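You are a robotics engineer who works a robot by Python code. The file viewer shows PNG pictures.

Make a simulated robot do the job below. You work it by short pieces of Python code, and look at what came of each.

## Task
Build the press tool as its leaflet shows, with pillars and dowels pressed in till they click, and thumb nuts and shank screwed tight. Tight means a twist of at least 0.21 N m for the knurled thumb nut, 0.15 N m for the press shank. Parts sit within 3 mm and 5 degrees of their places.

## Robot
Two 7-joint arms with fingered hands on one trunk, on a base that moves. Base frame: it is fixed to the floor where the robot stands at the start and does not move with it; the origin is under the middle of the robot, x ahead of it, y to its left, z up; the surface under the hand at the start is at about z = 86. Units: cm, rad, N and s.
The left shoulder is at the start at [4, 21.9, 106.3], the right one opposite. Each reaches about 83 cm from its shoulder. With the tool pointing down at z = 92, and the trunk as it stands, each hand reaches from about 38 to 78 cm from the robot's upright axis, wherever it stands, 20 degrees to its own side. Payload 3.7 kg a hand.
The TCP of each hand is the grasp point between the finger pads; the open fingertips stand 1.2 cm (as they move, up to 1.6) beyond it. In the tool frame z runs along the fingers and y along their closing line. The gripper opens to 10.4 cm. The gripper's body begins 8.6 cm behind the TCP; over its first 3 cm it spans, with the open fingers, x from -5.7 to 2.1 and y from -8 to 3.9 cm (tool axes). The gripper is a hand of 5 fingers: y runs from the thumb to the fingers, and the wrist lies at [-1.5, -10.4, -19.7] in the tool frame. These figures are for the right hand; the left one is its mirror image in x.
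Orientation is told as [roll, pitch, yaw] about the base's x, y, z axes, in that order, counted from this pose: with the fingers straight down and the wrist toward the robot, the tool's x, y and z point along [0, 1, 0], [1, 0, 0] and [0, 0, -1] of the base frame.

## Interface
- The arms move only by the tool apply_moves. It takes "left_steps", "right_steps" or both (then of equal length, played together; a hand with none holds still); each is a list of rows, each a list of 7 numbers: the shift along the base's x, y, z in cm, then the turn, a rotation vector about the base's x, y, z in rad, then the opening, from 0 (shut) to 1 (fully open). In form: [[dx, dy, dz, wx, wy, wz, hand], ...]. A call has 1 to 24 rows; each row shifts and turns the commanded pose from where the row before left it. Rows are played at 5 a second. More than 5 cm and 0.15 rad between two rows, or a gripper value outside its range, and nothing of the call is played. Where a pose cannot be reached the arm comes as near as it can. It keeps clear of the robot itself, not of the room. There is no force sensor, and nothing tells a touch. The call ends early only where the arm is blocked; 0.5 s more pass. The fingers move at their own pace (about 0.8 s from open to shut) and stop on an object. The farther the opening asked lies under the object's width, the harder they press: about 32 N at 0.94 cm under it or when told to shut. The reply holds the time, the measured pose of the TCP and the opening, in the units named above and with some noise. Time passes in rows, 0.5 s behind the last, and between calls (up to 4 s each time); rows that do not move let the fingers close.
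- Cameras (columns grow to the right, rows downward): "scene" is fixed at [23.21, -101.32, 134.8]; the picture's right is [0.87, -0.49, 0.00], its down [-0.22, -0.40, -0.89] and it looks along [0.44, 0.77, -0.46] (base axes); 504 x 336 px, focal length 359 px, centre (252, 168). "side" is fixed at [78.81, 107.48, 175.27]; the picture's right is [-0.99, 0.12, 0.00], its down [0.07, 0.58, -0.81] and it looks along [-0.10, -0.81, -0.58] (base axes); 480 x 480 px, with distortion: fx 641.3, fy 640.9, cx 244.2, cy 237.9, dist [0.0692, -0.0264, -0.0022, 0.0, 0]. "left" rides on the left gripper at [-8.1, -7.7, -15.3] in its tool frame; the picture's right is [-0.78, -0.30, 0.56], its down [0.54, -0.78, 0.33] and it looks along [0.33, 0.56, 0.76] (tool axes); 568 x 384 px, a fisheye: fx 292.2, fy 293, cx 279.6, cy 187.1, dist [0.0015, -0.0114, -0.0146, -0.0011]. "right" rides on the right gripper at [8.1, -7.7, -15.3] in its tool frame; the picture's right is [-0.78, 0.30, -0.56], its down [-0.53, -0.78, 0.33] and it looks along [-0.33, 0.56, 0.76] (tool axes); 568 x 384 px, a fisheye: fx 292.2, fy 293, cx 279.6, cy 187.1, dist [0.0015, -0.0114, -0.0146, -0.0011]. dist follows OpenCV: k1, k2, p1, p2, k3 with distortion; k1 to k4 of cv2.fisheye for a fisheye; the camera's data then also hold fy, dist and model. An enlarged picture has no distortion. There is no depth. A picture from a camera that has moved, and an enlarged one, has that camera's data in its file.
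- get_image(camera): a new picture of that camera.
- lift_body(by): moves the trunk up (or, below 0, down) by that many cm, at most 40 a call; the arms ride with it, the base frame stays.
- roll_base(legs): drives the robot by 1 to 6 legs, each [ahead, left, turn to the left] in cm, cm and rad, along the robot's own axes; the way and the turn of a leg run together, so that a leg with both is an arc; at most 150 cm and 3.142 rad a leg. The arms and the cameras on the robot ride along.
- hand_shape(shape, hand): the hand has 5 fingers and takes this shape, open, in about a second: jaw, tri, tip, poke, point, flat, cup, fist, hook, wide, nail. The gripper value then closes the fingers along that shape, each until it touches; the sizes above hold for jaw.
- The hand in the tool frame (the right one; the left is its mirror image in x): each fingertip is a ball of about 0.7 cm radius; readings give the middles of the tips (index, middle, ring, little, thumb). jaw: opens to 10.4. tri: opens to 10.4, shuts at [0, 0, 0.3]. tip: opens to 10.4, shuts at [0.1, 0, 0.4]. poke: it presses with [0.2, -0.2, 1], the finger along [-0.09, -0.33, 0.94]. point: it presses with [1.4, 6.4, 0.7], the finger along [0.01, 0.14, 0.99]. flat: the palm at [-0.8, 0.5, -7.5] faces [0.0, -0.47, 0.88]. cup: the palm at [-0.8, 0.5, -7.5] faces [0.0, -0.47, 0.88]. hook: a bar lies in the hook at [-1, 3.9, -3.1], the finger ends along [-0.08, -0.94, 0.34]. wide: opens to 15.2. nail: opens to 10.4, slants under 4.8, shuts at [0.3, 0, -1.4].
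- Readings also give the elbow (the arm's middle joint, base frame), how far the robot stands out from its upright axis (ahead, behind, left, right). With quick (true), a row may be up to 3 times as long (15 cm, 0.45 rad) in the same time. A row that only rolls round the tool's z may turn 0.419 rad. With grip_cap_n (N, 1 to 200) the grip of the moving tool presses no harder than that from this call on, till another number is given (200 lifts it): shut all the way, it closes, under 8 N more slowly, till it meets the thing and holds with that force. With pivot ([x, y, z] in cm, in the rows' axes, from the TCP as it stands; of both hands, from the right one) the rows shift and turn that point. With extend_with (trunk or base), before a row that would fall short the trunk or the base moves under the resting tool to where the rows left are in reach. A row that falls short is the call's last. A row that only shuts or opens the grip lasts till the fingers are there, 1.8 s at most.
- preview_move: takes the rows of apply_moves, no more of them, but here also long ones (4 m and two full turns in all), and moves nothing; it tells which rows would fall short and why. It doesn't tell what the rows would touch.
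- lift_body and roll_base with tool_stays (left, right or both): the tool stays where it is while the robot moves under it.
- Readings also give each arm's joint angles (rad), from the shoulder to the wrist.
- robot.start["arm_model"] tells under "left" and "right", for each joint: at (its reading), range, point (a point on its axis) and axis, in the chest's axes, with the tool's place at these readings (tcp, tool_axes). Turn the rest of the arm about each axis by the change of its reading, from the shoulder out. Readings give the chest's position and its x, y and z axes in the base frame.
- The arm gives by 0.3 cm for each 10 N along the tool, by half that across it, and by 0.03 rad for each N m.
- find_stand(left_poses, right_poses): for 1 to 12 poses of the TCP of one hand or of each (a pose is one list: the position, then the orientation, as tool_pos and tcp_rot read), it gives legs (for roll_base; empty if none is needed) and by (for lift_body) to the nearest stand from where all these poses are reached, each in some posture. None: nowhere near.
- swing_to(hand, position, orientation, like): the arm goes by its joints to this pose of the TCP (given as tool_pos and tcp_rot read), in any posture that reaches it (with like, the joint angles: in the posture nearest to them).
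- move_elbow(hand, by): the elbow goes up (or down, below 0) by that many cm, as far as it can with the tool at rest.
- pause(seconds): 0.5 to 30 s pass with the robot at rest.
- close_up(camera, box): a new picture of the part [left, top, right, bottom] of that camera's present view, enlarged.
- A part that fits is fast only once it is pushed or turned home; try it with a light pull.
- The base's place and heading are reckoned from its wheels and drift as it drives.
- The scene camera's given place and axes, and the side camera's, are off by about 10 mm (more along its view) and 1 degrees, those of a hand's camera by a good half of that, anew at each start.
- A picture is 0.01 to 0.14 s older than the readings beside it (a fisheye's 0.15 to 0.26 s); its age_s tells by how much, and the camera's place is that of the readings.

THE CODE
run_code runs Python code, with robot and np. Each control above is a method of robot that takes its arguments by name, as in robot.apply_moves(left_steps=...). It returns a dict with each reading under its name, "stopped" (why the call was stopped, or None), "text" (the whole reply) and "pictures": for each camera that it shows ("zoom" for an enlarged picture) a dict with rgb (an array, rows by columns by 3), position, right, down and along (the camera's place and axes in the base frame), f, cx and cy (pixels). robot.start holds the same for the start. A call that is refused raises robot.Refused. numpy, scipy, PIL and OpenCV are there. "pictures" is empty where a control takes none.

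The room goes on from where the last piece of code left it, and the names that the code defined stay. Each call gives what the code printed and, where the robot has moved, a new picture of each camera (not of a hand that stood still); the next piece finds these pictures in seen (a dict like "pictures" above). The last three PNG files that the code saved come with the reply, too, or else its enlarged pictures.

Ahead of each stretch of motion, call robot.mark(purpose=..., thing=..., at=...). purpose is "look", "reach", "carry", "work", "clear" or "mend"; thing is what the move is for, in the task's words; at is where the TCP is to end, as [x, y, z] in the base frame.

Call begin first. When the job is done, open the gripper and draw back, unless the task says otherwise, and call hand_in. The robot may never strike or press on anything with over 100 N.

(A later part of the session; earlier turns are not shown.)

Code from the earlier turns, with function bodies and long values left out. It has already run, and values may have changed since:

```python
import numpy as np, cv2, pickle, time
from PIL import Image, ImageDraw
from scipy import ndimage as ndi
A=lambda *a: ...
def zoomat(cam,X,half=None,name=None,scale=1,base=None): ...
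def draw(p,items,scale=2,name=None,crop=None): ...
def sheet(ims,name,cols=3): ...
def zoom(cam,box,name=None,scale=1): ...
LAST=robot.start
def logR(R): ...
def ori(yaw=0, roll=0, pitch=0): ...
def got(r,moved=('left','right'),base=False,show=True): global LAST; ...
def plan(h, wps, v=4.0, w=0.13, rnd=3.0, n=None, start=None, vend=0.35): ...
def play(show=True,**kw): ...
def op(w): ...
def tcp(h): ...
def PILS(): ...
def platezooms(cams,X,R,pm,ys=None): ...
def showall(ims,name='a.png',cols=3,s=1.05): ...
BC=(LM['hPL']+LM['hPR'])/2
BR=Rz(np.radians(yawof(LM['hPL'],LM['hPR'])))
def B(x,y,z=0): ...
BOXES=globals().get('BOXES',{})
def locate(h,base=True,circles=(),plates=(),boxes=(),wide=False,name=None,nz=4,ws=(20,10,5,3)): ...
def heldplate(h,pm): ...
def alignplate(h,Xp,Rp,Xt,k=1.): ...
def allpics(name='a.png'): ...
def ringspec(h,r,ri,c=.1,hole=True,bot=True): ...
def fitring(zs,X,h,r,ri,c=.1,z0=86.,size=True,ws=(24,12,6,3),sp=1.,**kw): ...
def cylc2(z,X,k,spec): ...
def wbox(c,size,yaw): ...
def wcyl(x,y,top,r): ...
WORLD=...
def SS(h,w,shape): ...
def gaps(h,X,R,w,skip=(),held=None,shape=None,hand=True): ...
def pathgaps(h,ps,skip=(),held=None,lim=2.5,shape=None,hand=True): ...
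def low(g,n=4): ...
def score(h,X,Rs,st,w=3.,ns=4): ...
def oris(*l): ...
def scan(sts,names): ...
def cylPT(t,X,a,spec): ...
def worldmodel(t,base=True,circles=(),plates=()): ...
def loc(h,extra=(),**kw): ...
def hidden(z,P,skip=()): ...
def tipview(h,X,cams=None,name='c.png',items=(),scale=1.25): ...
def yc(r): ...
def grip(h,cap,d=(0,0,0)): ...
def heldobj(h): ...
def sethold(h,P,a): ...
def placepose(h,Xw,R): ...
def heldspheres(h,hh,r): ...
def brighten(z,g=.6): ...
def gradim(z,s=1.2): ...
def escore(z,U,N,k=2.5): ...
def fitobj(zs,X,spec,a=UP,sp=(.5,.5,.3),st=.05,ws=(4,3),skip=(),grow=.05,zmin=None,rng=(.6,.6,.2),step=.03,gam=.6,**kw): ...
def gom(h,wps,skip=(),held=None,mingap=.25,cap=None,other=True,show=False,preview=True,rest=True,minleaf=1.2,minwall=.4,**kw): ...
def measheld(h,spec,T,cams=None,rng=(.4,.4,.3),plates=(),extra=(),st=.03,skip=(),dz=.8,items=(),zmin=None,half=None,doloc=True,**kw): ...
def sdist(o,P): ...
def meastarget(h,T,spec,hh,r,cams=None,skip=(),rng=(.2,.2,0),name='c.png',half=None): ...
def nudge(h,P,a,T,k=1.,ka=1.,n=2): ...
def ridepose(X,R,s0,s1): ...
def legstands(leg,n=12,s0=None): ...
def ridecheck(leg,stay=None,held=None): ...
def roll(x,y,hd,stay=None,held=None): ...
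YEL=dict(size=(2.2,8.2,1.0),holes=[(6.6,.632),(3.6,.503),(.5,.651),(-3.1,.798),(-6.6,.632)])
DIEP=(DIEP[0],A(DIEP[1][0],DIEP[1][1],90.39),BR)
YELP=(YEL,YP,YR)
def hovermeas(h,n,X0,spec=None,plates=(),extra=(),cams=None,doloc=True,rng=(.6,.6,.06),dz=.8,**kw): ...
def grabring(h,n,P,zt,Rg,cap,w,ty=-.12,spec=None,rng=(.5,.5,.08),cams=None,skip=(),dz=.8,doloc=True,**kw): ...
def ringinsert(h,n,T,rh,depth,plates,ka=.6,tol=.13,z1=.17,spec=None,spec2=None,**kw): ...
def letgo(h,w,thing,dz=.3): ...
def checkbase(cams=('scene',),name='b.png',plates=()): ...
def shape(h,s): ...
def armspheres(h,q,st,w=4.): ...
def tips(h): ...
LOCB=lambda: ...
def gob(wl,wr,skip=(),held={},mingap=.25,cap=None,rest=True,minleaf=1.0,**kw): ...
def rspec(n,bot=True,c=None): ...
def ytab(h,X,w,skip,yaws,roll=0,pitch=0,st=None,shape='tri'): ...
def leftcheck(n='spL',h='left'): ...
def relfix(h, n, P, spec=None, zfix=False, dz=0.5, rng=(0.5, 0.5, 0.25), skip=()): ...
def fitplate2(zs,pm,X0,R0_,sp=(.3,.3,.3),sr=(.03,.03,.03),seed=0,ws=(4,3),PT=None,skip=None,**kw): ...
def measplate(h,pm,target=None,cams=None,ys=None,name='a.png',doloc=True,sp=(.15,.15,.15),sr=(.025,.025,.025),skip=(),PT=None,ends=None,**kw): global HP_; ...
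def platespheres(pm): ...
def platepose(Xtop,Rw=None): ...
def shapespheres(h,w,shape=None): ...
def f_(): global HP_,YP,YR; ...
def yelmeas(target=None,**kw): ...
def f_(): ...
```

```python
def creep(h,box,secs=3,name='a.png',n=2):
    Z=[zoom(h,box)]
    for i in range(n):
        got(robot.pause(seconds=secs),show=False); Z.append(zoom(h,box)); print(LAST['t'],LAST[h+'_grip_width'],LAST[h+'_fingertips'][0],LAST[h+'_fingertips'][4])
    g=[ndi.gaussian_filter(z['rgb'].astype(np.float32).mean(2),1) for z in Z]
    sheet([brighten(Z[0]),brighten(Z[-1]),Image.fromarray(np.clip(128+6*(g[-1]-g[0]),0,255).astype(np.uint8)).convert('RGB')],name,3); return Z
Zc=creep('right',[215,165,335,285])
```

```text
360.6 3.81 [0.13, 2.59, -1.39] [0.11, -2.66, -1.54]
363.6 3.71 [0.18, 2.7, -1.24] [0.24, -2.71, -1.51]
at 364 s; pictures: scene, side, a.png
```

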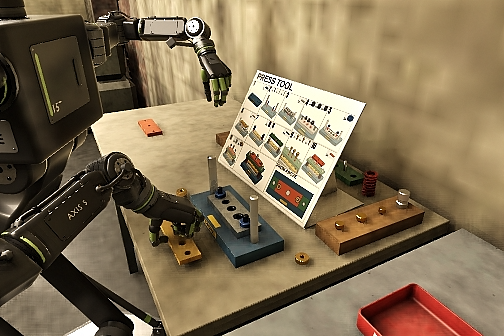

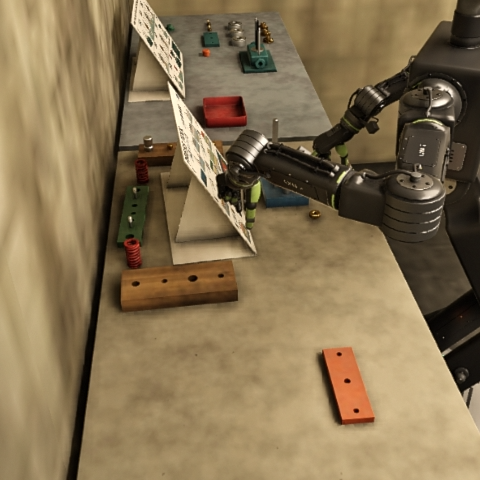

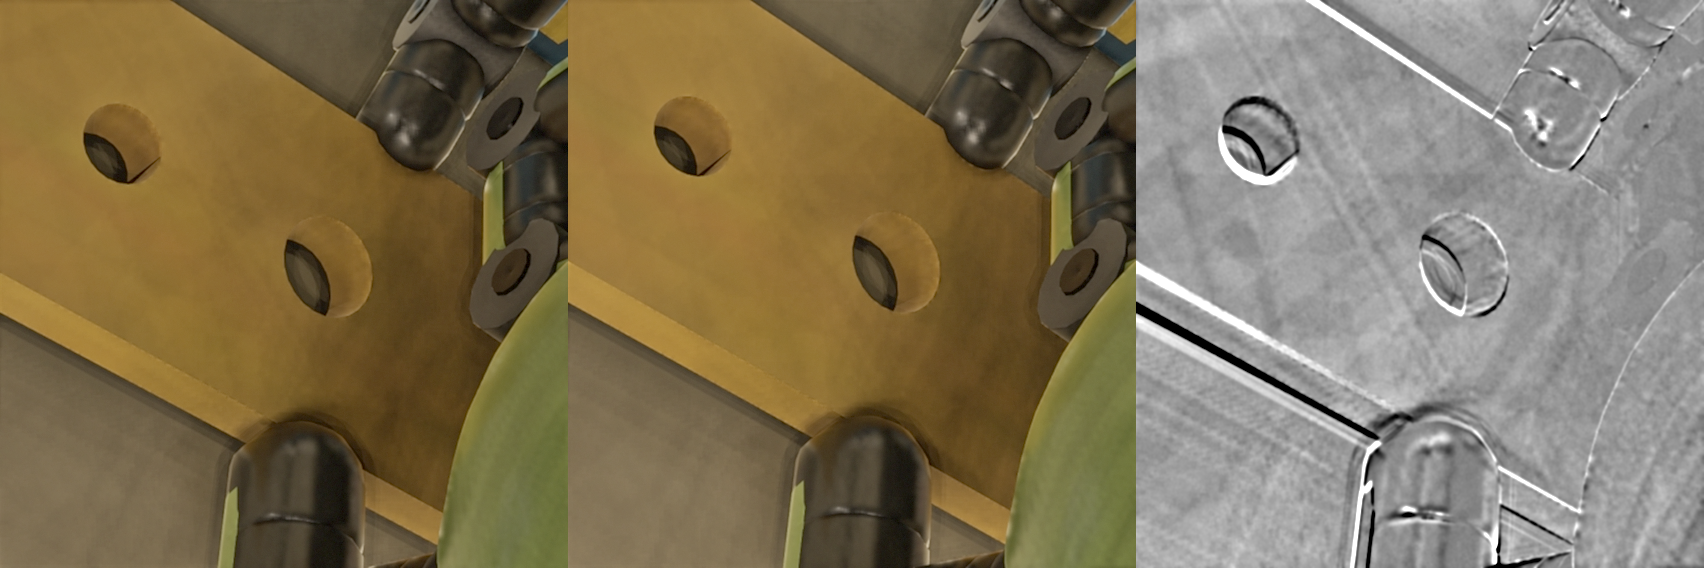

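```python
Xp_,Rp_=yelmeas(B(0,0,4))
def f_():
    X,R=tcp('right'); z=zoomat('scene',Xp_+A(-2,0,-.5),14); z2=zoomat('scene',Xp_+A(1,0,-.5),20)
    sheet([draw(brighten(z),[],1.8),draw(brighten(z2),[],1.8)],'a.png',2)
f_()
```

```text
located right d [0.15  0.142 0.001] [ 0.002  0.002 -0.004] good 178/190 tcp [ 39.027 -40.637  86.729]
fit [ 0.058  0.018 -0.009  0.005  0.005 -0.012] ['right 76/85', 'right 83/106', 'scene 84/108', 'scene 126/151']
held [ 0.118  0.007 -1.582] [-0.032  0.011 -0.004] plate [ 39.032 -40.569  88.314] rot [-0.     0.009 -0.004]
 ends [array([-12.801,  -0.213,  -5.464]), array([-12.852,  -0.213,  -5.46 ])]
 tips [[ 2.696  0.083 -0.31 ]
 [-2.716  0.115 -0.097]] [0.18, 2.7, -1.24] [0.24, -2.71, -1.51] 3.71
at 364 s; pictures: a.png
```

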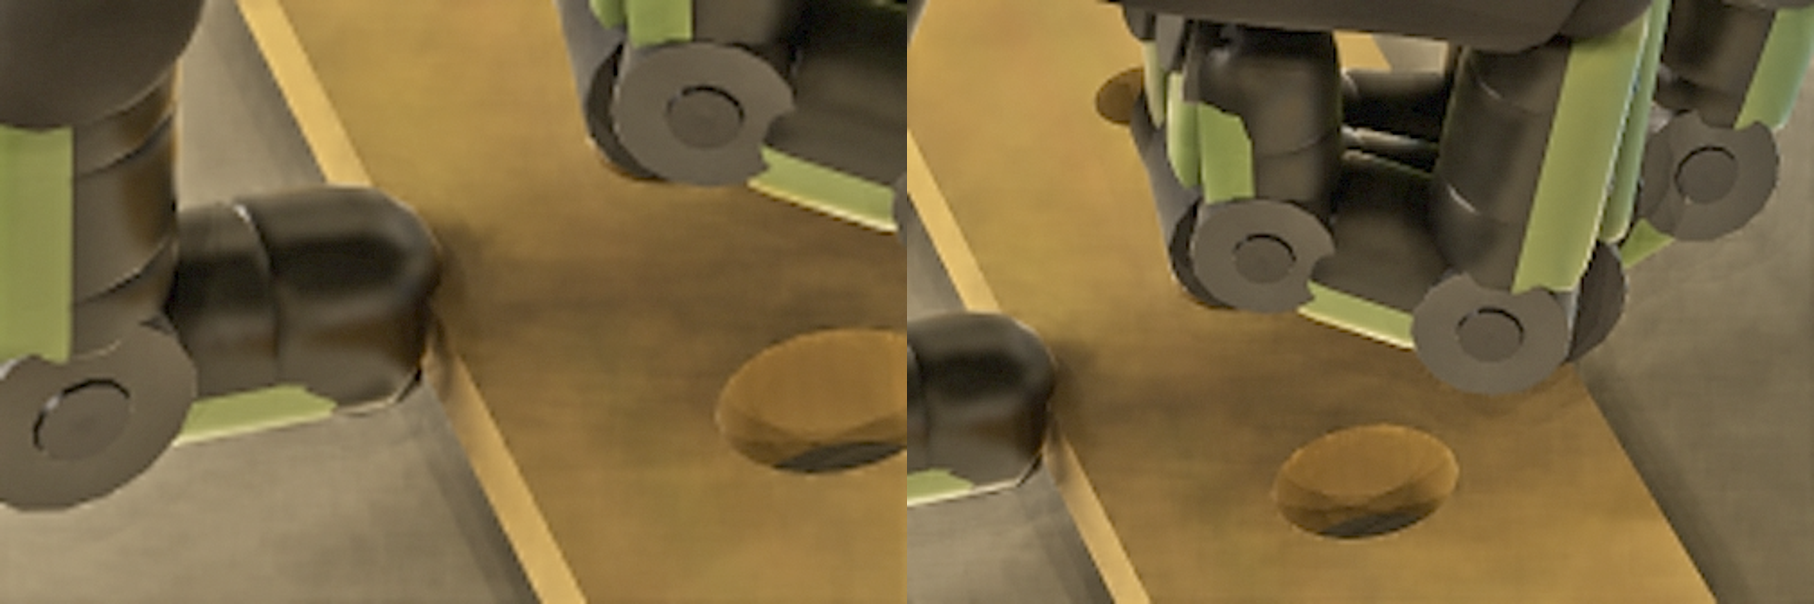

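```python
def f_():
    X,R=tcp('right'); Xp,Rp=platepose(B(.02,0,4+1+.55))
    gom('right',[(X+A(.3,0,2.4),Rp,None,1.2),(A(44,Xp[1],92.7),None,None,1.6),(Xp+A(-3,0,.2),None,None,1.6),(Xp,None,None,1.2)],held=platespheres(YEL),rnd=2.5,skip=('bench',))
    global Xp_,Rp_
    Xp_,Rp_=yelmeas(B(0.02,0,4),skip=('die','base'))
f_()
```

```text
right 12 rows {'leaf': (11.91, 12), 'wall': (42.32, 12), 'chest': (9.17, 0), 'armz': (99.34, 0), '-err': (-0.02, 11), 'jm': (0.1, 2)} q [ 0.89   0.576 -1.146  2.066  0.651 -1.324  0.76 ] elb [ 18.84  -60.476 105.704]
gaps right {'DL': (0.66, 10.3), 'DR': (0.66, 10.3), 'PL': (1.31, 11.7), 'PR': (1.46, 10), 'sp1': (1.98, 12), 'sp2': (1.98, 12)}
arm-arm (29.4, 6)
preview: ['every row is in reach']
at [ 51.586 -40.332  92.545] want [ 51.88  -40.693  92.741] q [0.888, 0.581, -1.155, 2.091, 0.632, -1.328, 0.78] w 3.71
located right d [ 0.218 -0.103  0.033] [0.003 0.001 0.003] good 173/198 tcp [ 51.802 -40.436  92.578]
fit [-0.022 -0.07   0.018 -0.031  0.009  0.031] ['right 79/85', 'right 94/109', 'scene 134/139', 'scene 144/149']
held [ 0.048 -0.014 -1.602] [-0.063  0.019  0.028] plate [ 51.758 -40.44   94.181] rot [-0.03  -0.     0.034]
 ends [array([-0.338,  0.146,  0.207]), array([0.105, 0.159, 0.603])]
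 tips [[ 2.723  0.078 -0.303]
 [-2.634  0.005 -0.186]] [0.18, 2.7, -1.24] [-0.03, -2.65, -1.47] 3.71
at 367 s; pictures: scene, right, side, a.png
```

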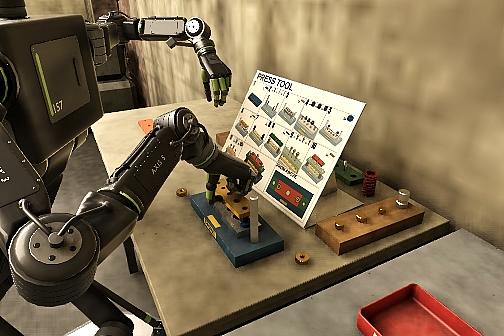

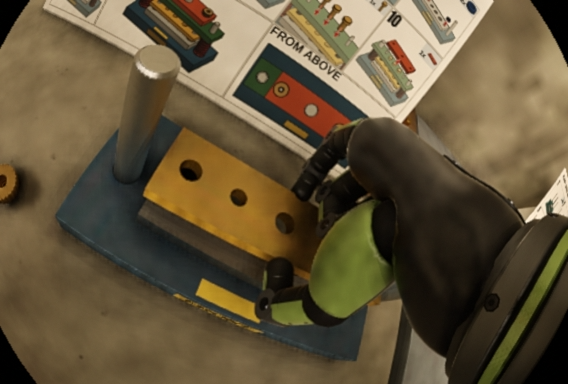

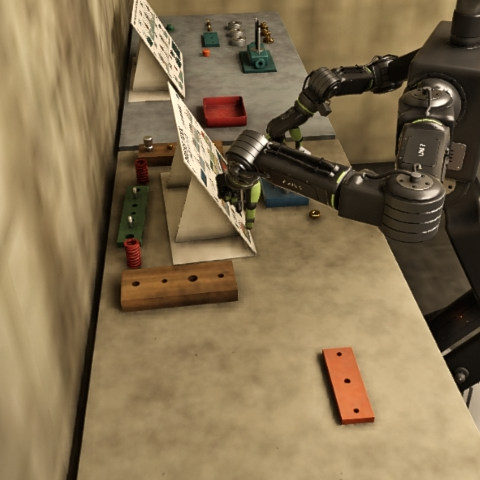

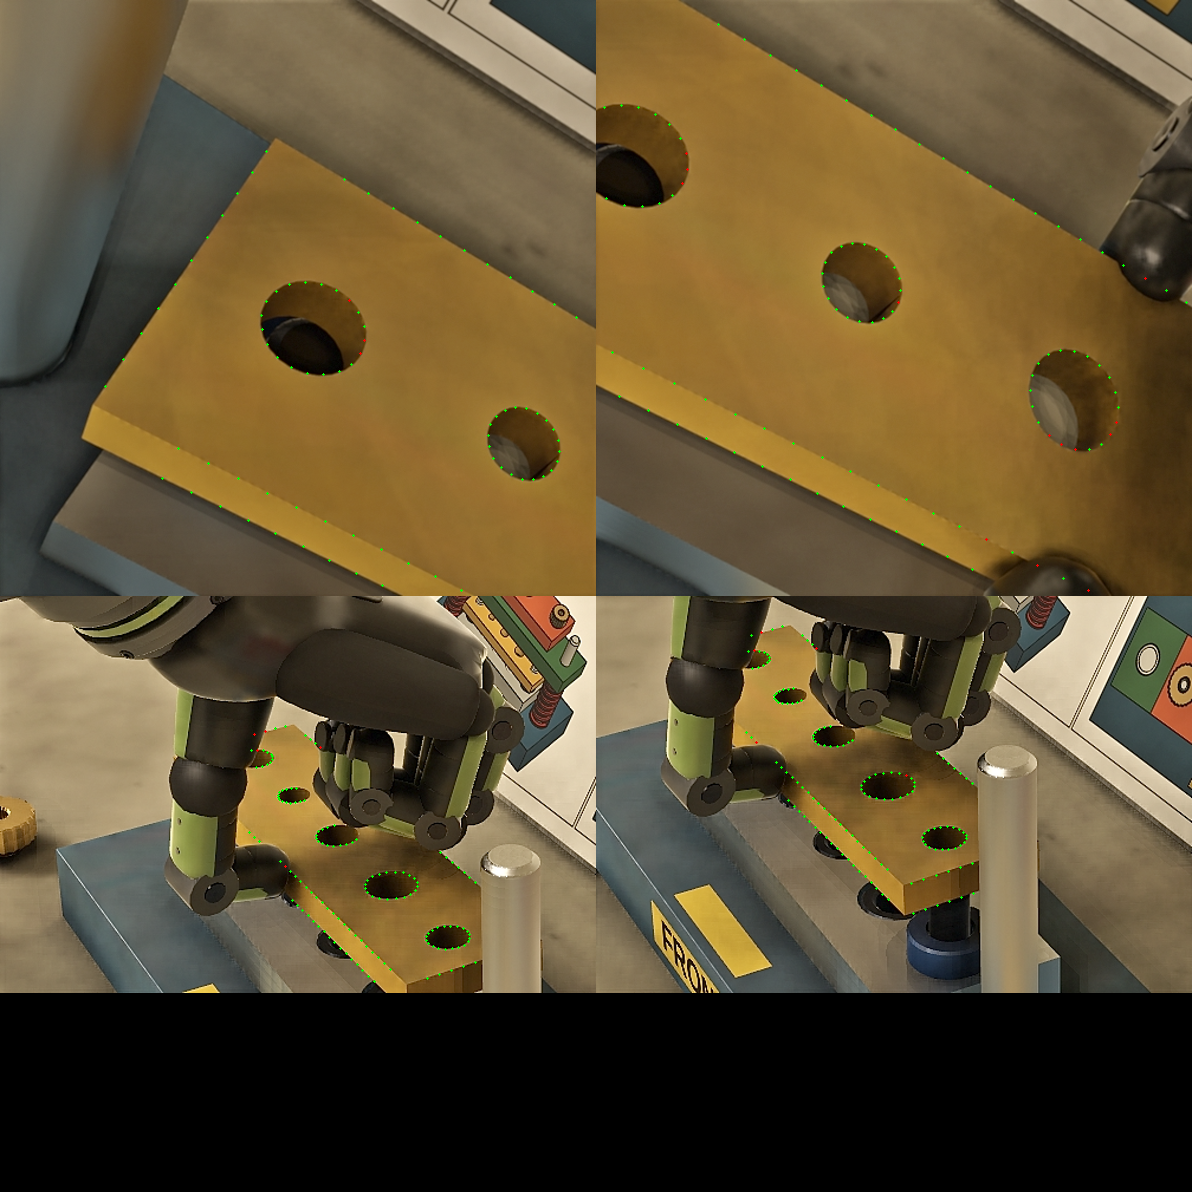

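```python
def f_():
    global Xp_,Rp_
    Xn,Rn=alignplate('right',Xp_,Rp_,B(.02,0,5.27)); play(right=plan('right',[(Xn,Rn,None,.5)],rnd=0,n=3),show=False)
    Xp_,Rp_=yelmeas(B(0.02,0,4),skip=('die','base'))
f_()
```

```text
located right d [0.149 0.019 0.013] [ 0.003 -0.001 -0.001] good 166/196 tcp [ 51.897 -40.649  92.42 ]
fit [-0.009  0.061  0.025  0.013 -0.001 -0.031] ['right 86/86', 'right 90/107', 'scene 129/136', 'scene 140/146']
held [ 0.11  -0.025 -1.624] [-0.05   0.018 -0.004] plate [ 51.848 -40.642  94.046] rot [ 0.015  0.003 -0.028]
 ends [array([ 0.163, -0.005,  0.367]), array([-0.213,  0.002,  0.175])]
 tips [[ 2.731  0.098 -0.331]
 [-2.703  0.028 -0.17 ]] [0.18, 2.7, -1.24] [0.14, -2.73, -1.5] 3.7
at 369 s; pictures: scene, side, a.png
```

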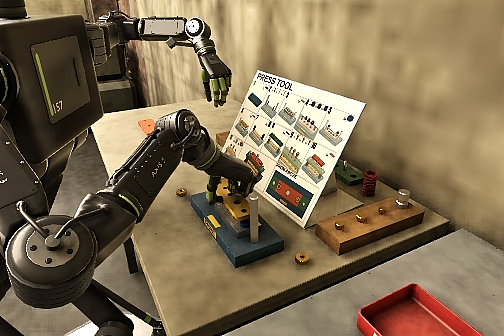

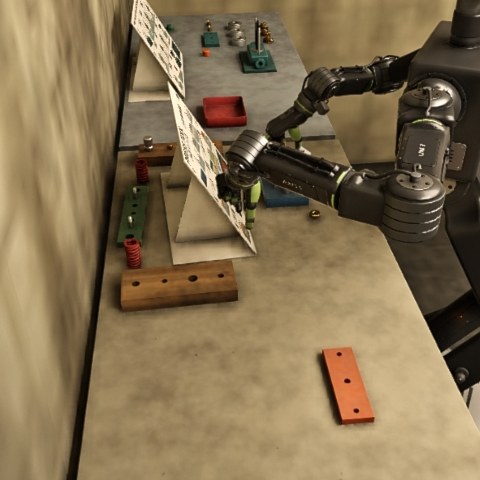

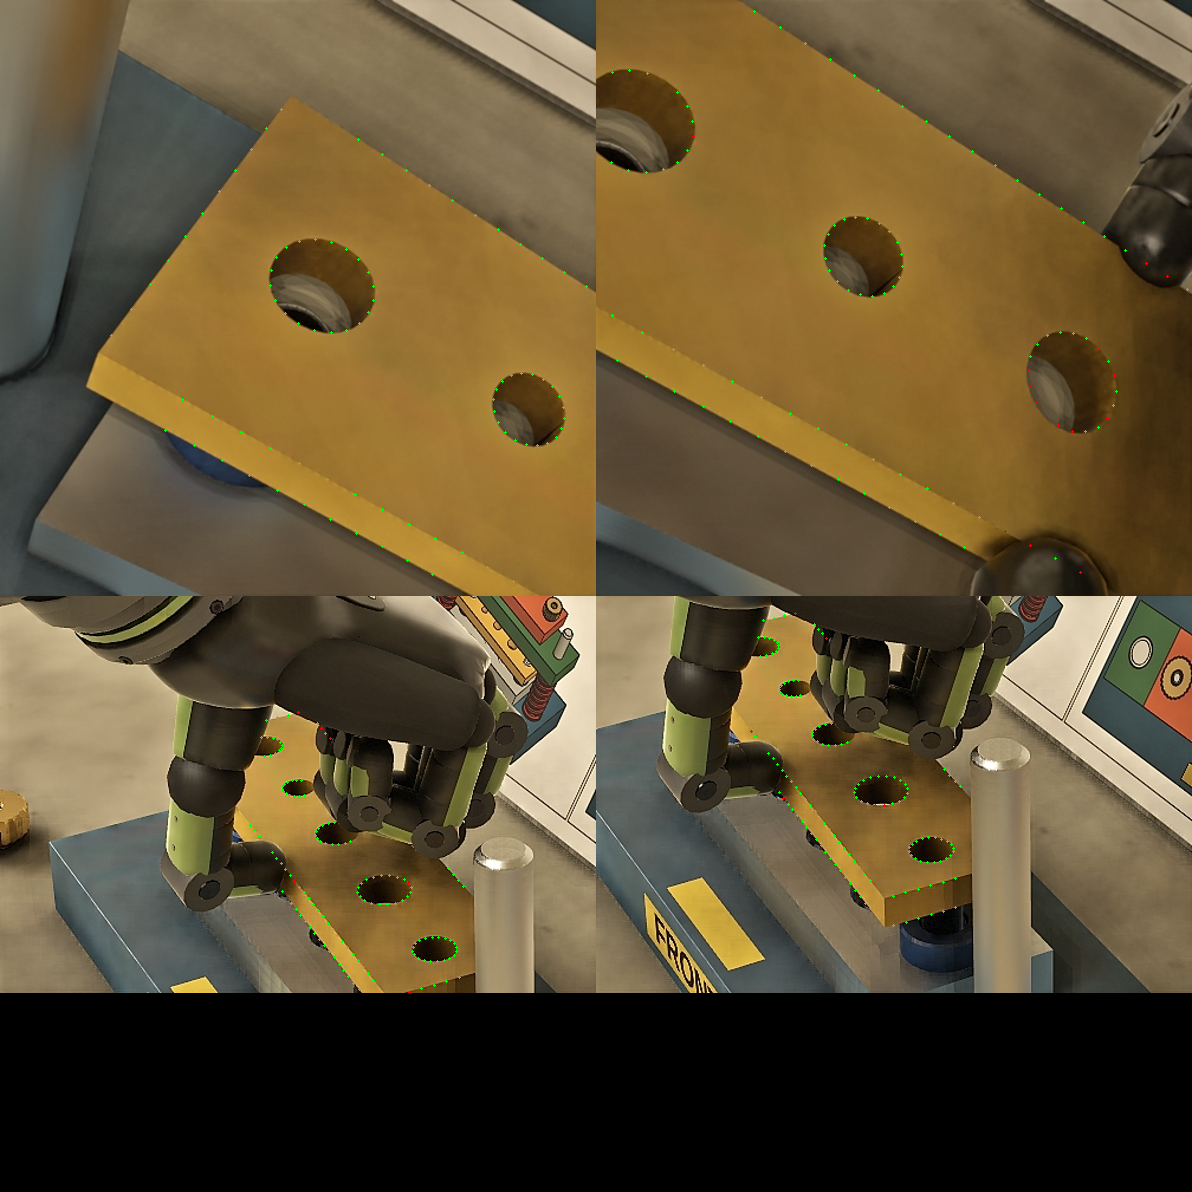

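```python
def f_():
    global Xp_,Rp_
    Xn,Rn=alignplate('right',Xp_,Rp_,B(.02,0,5.15),k=.8); play(right=plan('right',[(Xn,Rn,None,.5)],rnd=0,n=3),show=False)
    Xp_,Rp_=yelmeas(B(0.02,0,4),skip=('die','base'),name='b.png')
    E=[((Xp_+Rp_@A(0,y,-1))-B(0.02,0,4))@BR-A(0,y,0) for y in(6.6,-6.6)]
    if max(np.hypot(*e[:2]) for e in E)>.15: print('not yet'); return
    m=BR@((E[0]+E[1])/2); 
    play(right=[[-.7*m[0],-.7*m[1],-m[2]-.05,0,0,0,0],[0,0,-.2,0,0,0,0],[0,0,-.25,0,0,0,0],[0,0,-.25,0,0,0,0]],show=False)
    Xp_,Rp_=yelmeas(B(0.02,0,4),skip=('die','base'),sp=(.15,.15,.3))
f_()
```

```text
located right d [0.113 0.03  0.049] [ 0.003 -0.     0.002] good 182/205 tcp [ 52.021 -40.778  92.38 ]
fit [-0.     0.    -0.013  0.001 -0.001 -0.001] ['right 84/85', 'right 99/107', 'scene 130/134', 'scene 141/144']
held [ 0.109 -0.025 -1.611] [-0.049  0.017 -0.004] plate [ 51.965 -40.753  93.993] rot [ 0.005 -0.002 -0.007]
 ends [array([ 0.142, -0.121,  0.247]), array([ 0.055, -0.12 ,  0.188])]
 tips [[ 2.731  0.099 -0.32 ]
 [-2.703  0.026 -0.156]] [0.18, 2.7, -1.24] [0.14, -2.73, -1.5] 3.7
not yet
at 370 s; pictures: scene, side, b.png
```

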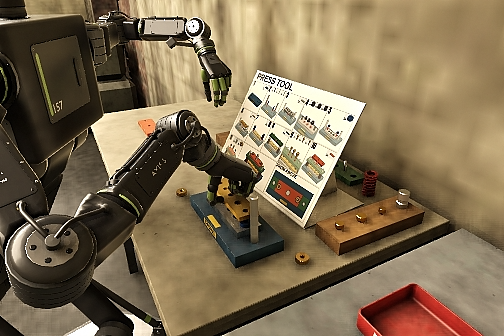

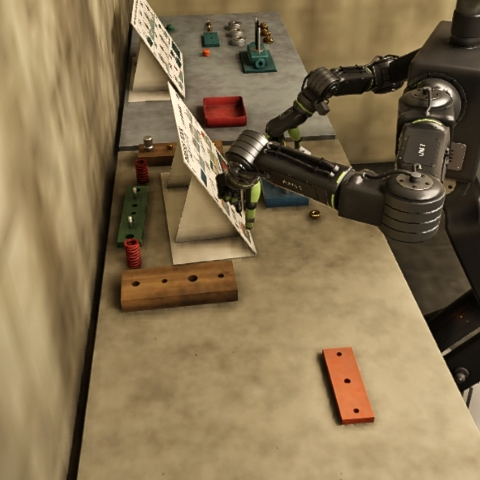

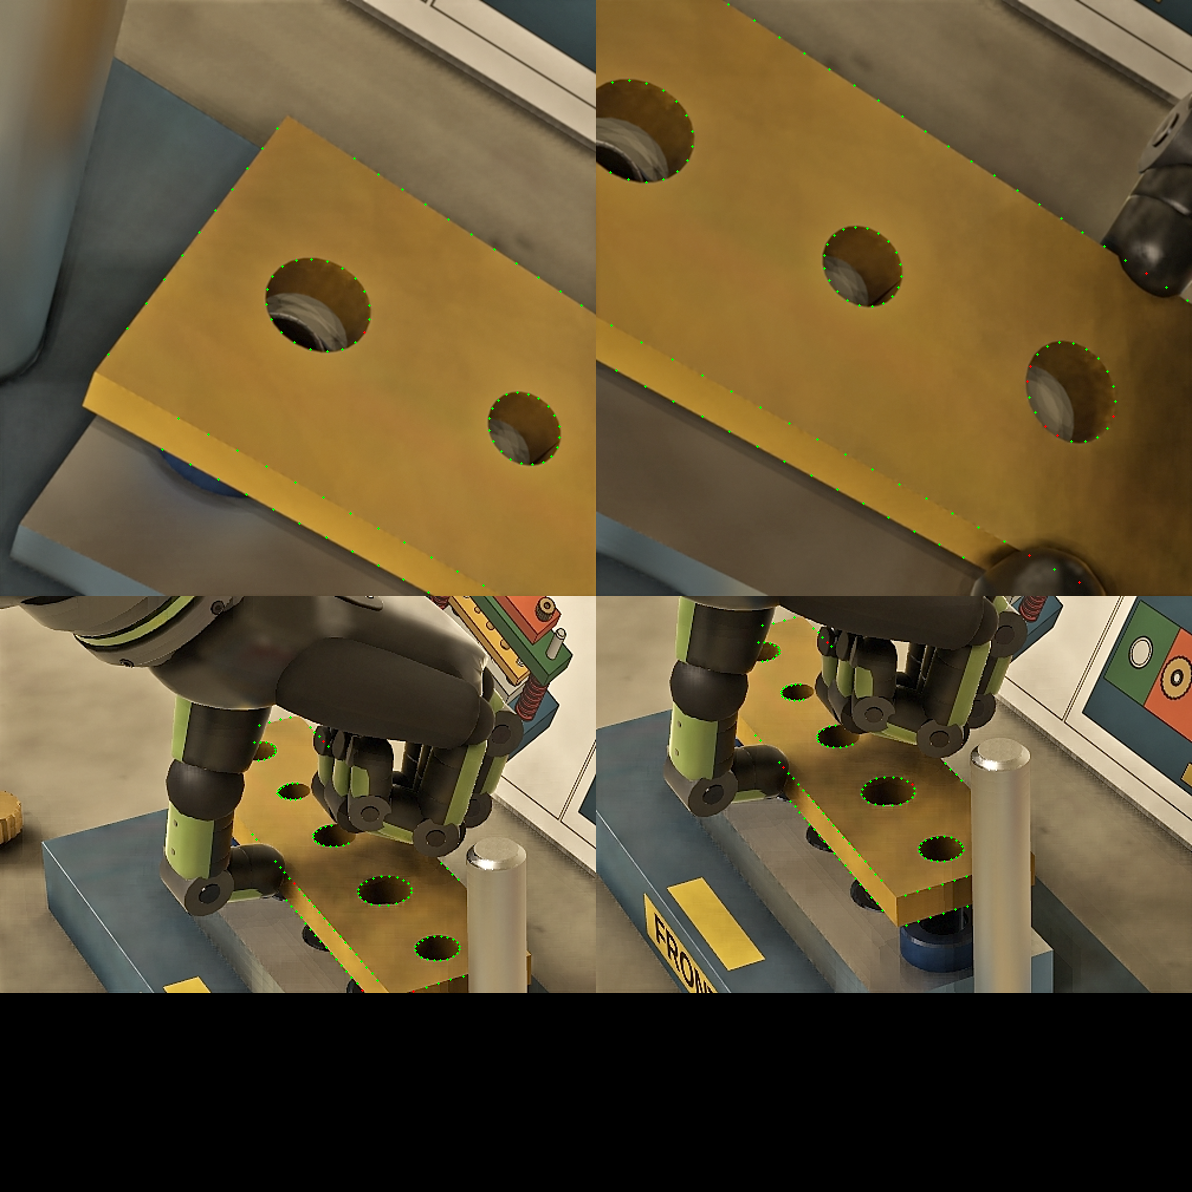

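```python
def f_():
    global Xp_,Rp_
    m=BR@A(.1,-.12,.22)
    play(right=[[-.9*m[0],-.9*m[1],-.1,0,0,.004,0],[0,0,-.12,0,0,0,0],[0,0,-.2,0,0,0,0],[0,0,-.25,0,0,0,0],[0,0,-.25,0,0,0,0]],show=False)
    Xp_,Rp_=yelmeas(B(0.02,0,4),skip=('die','base'),sp=(.15,.15,.3))
f_()
```

```text
located right d [0.128 0.057 0.089] [ 0.003 -0.     0.002] good 165/191 tcp [ 51.949 -40.639  91.415]
fit [ 0.001 -0.009 -0.009 -0.017 -0.002  0.009] ['right 84/85', 'right 93/107', 'scene 122/131', 'scene 136/144']
held [ 0.1   -0.024 -1.602] [-0.066  0.015  0.005] plate [ 51.894 -40.623  93.019] rot [-0.013 -0.004  0.003]
 ends [array([ 0.01 , -0.01 , -0.841]), array([ 0.044, -0.009, -0.673])]
 tips [[ 2.73   0.088 -0.316]
 [-2.645 -0.079 -0.127]] [0.18, 2.7, -1.24] [0.0, -2.67, -1.52] 3.71
at 372 s; pictures: scene, right, side, a.png
```

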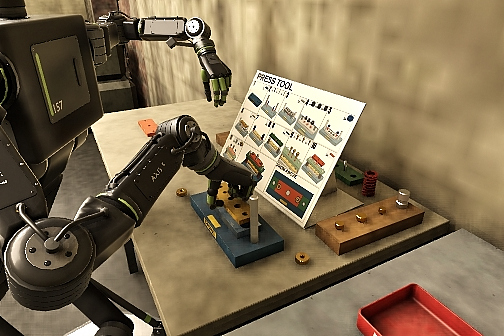

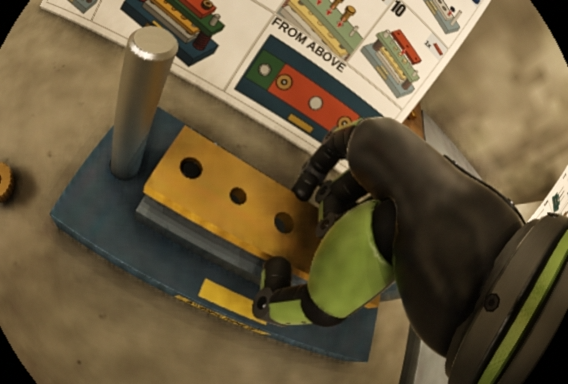

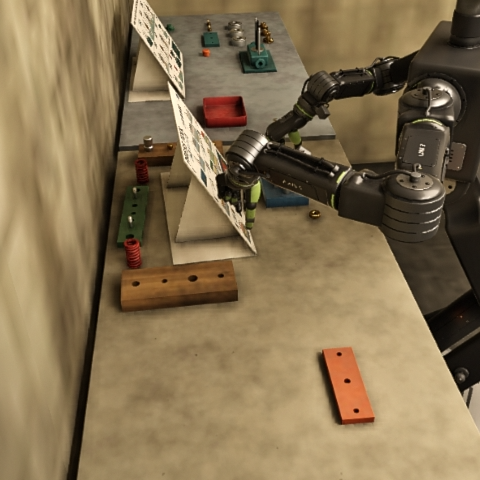

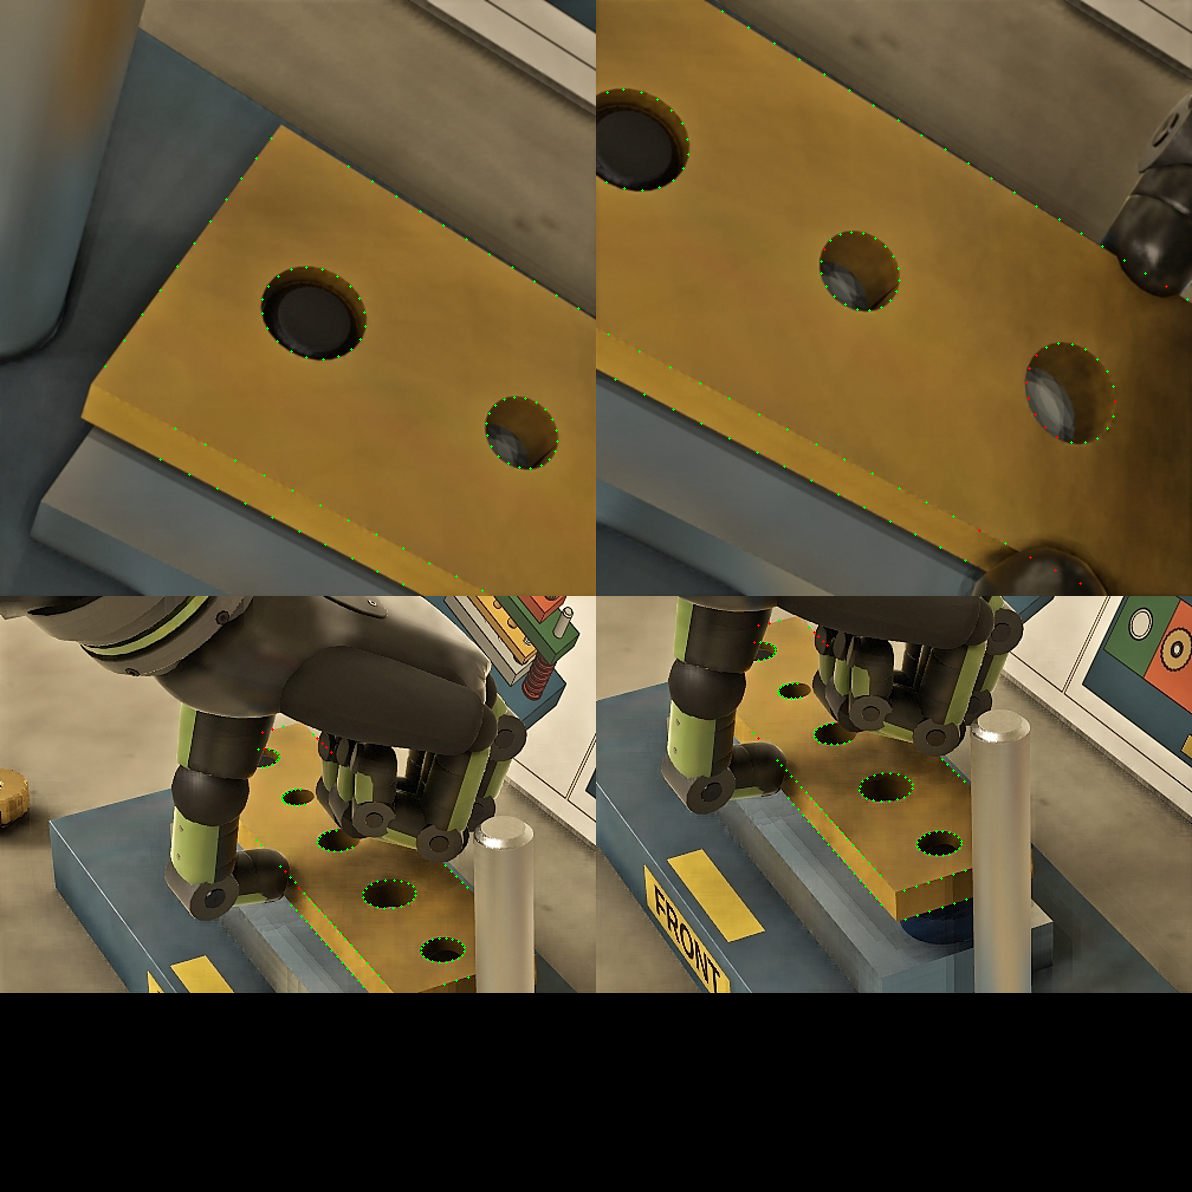

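```python
def f_():
    global Xp_,Rp_
    play(right=[[0,0,-.25,.006,0,0,0],[0,0,-.25,.006,0,0,0],[0,0,-.22,0,0,0,0]],show=False)
    Xp_,Rp_=yelmeas(B(0.02,0,2.6),skip=('die','base'),sp=(.15,.15,.3))
f_()
```

```text
located right d [ 0.188  0.04  -0.121] [0.004 0.    0.002] good 172/189 tcp [ 51.979 -40.555  90.777]
fit [ 0.004 -0.023  0.007  0.005 -0.    -0.002] ['right 72/75', 'right 91/97', 'scene 111/121', 'scene 127/131']
held [ 0.077 -0.02  -1.611] [-0.061  0.014  0.003] plate [ 51.922 -40.575  92.389] rot [ 0.001 -0.008  0.001]
 ends [array([0.053, 0.052, 0.017]), array([0.063, 0.052, 0.009])]
 tips [[ 2.726  0.115 -0.325]
 [-2.648 -0.061 -0.133]] [0.18, 2.7, -1.24] [0.0, -2.67, -1.52] 3.71
at 374 s; pictures: scene, right, side, a.png
```

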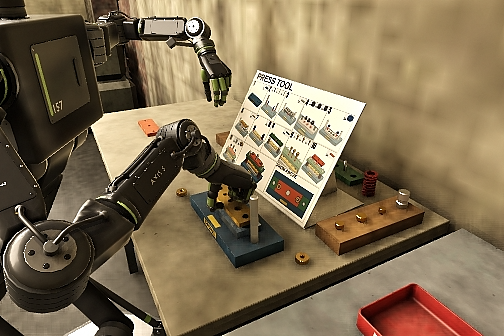

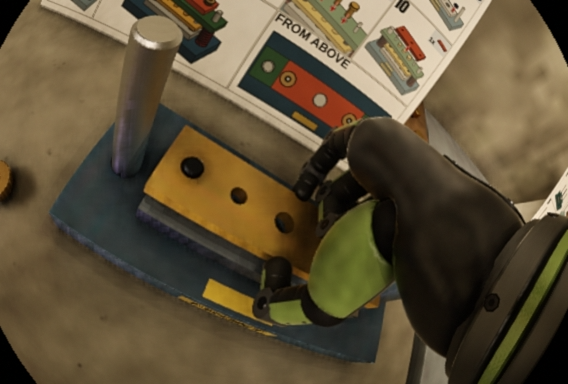

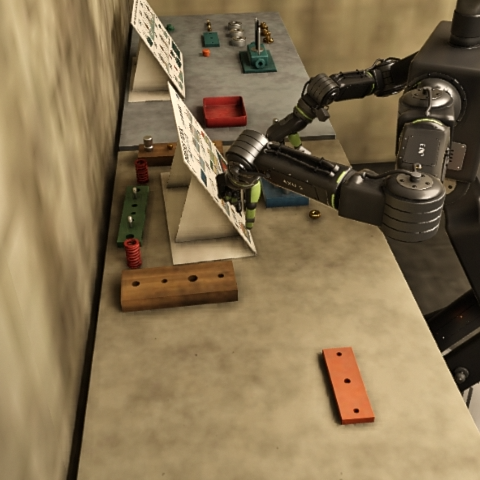

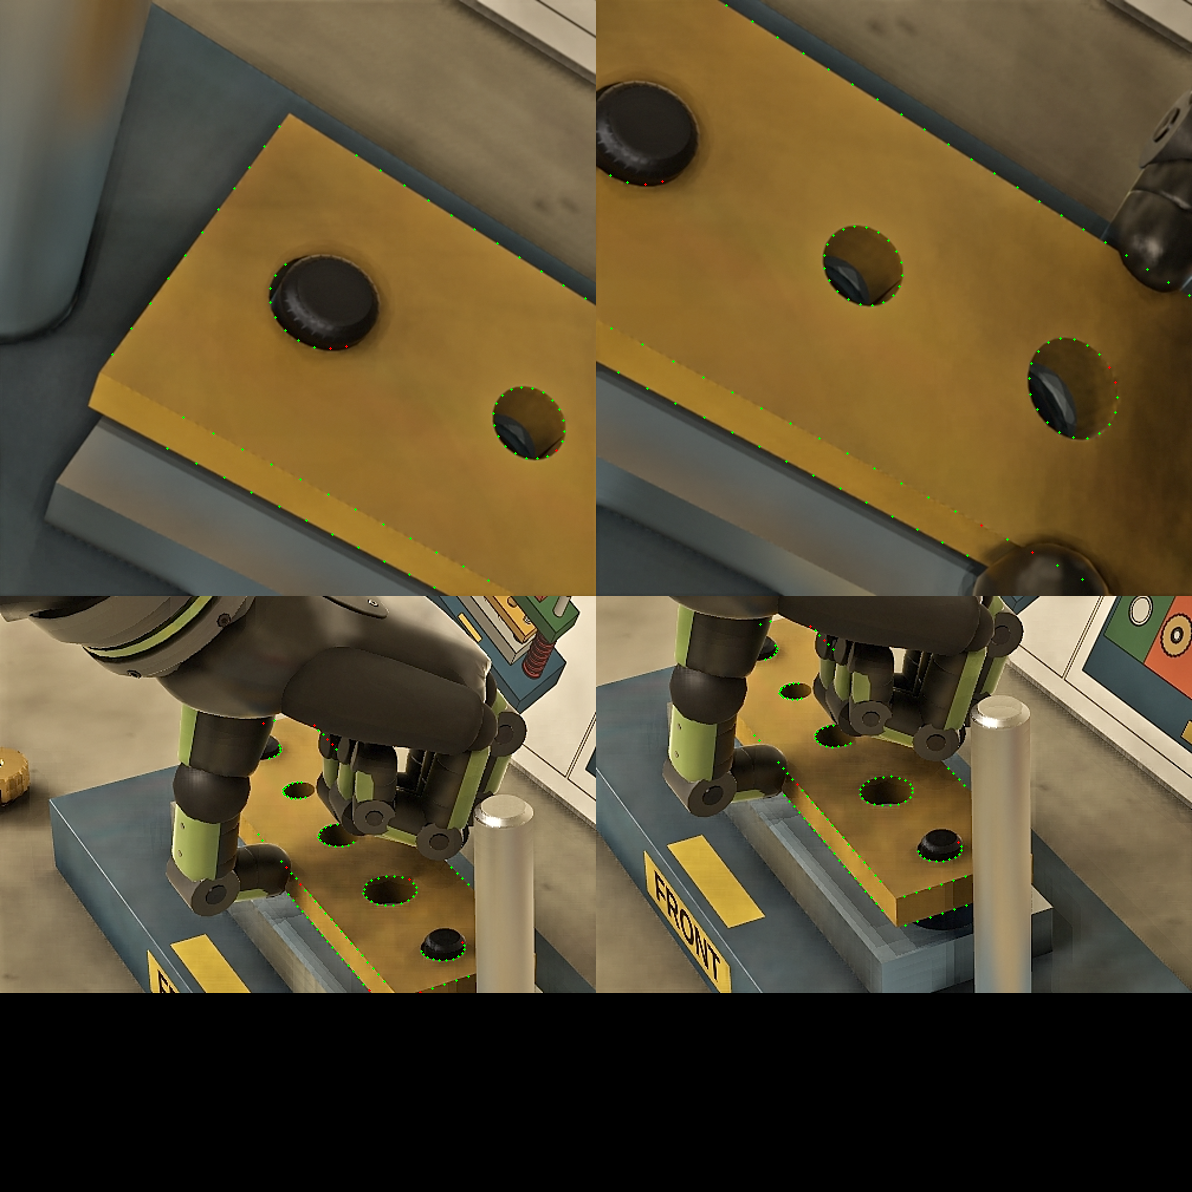

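```python
def f_():
    global YELP
    YELP=(dict(size=YEL['size'],holes=YEL['holes'][1:4]),Xp_.copy(),BR); WORLD['yellow']=wbox(B(0.05,0.03,3.6),(2.2,8.2,1),-1.19); BOXES['yellow']=(B(.05,.03,3.6),BR,(2.08,8.05,.85))
    X,R=tcp('right'); robot.mark(purpose='clear',thing='yellow stripper plate',at=[40,-55,101])
    play(right=[[0,0,0,0,0,0,op(5.0)],[0,0,0,0,0,0,op(5.0)]],show=False,rest=False)
    gom('right',[(X+A(0,0,3.2),None,None,1.5),(A(44,-44,97),ori(12),op(7)),(A(40,-56,100),ori(60),op(9))],rnd=3,rest=False,skip=('yellow',))
    shape('right','tri')
    Xp,Rp,ims=fitplate2(platezooms(('scene',),YELP[1],BR,YEL,{'scene':[3.5,-3.5]}),YELP[0],YELP[1],BR,sp=(.08,.08,.08),sr=(.01,.01,.01),skip=('yellow','die','base')); print((Xp-BC)@BR,logR(BR.T@Rp)); showall(ims); YELP=(YELP[0],A(Xp[0],Xp[1],92.385),BR)
    ytab('left',(90.78,-9.09,91.1),4.4,('sprL',),range(-100,-30,10))
    for z in(15.8,5.2): ytab('left',B(0,10.5,z),4.2,('PL',),range(-100,1,20))
f_()
```

```text
right 13 rows {'leaf': (8.95, 0), 'wall': (39.89, 1), 'chest': (11.32, 0), 'armz': (98.94, 0), '-err': (-0.01, 6), 'jm': (0.23, 5)} q [ 1.038  1.065 -0.963  1.813  1.886 -1.376 -0.964] elb [  7.161 -66.332 114.815]
gaps right {'die': (1.12, 0), 'DR': (2.14, 0)}
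arm-arm (30.5, 3)
preview: ['every row is in reach']
at [ 39.949 -56.168  99.988] want [ 40. -56. 100.] q [1.031, 1.056, -0.944, 1.803, 1.885, -1.395, -0.965] w 8.96
tri 9.72 [[0.86, 5.7, 0.25], [-0.85, 5.49, 0.51], [-2.47, -0.7, -5.56], [-3.76, -0.79, -6.26], [-0.01, -5.88, 0.26]]
fit [ 0.01  -0.034  0.025  0.001  0.001 -0.002] ['scene 66/70', 'scene 78/81']
[0.081 0.018 3.638] [ 0.001  0.001 -0.002]
   -100 {'wall': 1.6, 'rack': 3.08, 'green': 4.3} arm -9.0
   -90 {'wall': 2.57, 'rack': 3.04, 'green': 4.31} arm 2.4
   -80 {'wall': 2.21, 'rack': 3.07, 'green': 4.26} arm 5.2
   -70 {'wall': 2.01, 'rack': 3.18, 'leaf': 3.61} arm 3.6
   -60 {'wall': 1.98, 'leaf': 2.49, 'rack': 3.36} arm 2.5
   -50 {'leaf': 2.11, 'wall': 2.11, 'rack': 3.62} arm 2.1
   -40 {'leaf': 2.08, 'wall': 2.41, 'rack': 3.93} arm 2.1
   -100 {'DL': 11.1, 'yellow': 11.49, 'sp1': 12.49} arm 3.3
   -80 {'DL': 11.1, 'yellow': 11.49, 'sp1': 12.49} arm 2.2
   -60 {'DL': 11.11, 'yellow': 11.49, 'sp1': 12.49} arm 1.6
   -40 {'DL': 11.2, 'yellow': 11.49, 'sp1': 12.52} arm 1.6
   -20 {'DL': 11.38, 'yellow': 11.5, 'sp1': 12.63} arm 0.8
   0 {'yellow': 11.59, 'DL': 11.62, 'sp1': 12.8} arm 1.1
   -100 {'DL': 0.59, 'yellow': 0.89, 'sp1': 1.89} arm 3.7
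   -80 {'DL': 0.57, 'yellow': 0.89, 'sp1': 1.89} arm 2.6
   -60 {'DL': 0.66, 'yellow': 0.89, 'sp1': 1.89} arm 2.0
   -40 {'yellow': 0.89, 'DL': 1.29, 'sp1': 2.04} arm 2.0
   -20 {'yellow': 0.98, 'DL': 2.18, 'sp1': 2.52} arm 1.2
   0 {'yellow': 1.53, 'DL': 3.08, 'sp1': 3.18} arm 1.2
at 382 s; pictures: scene, right, side, a.png
```

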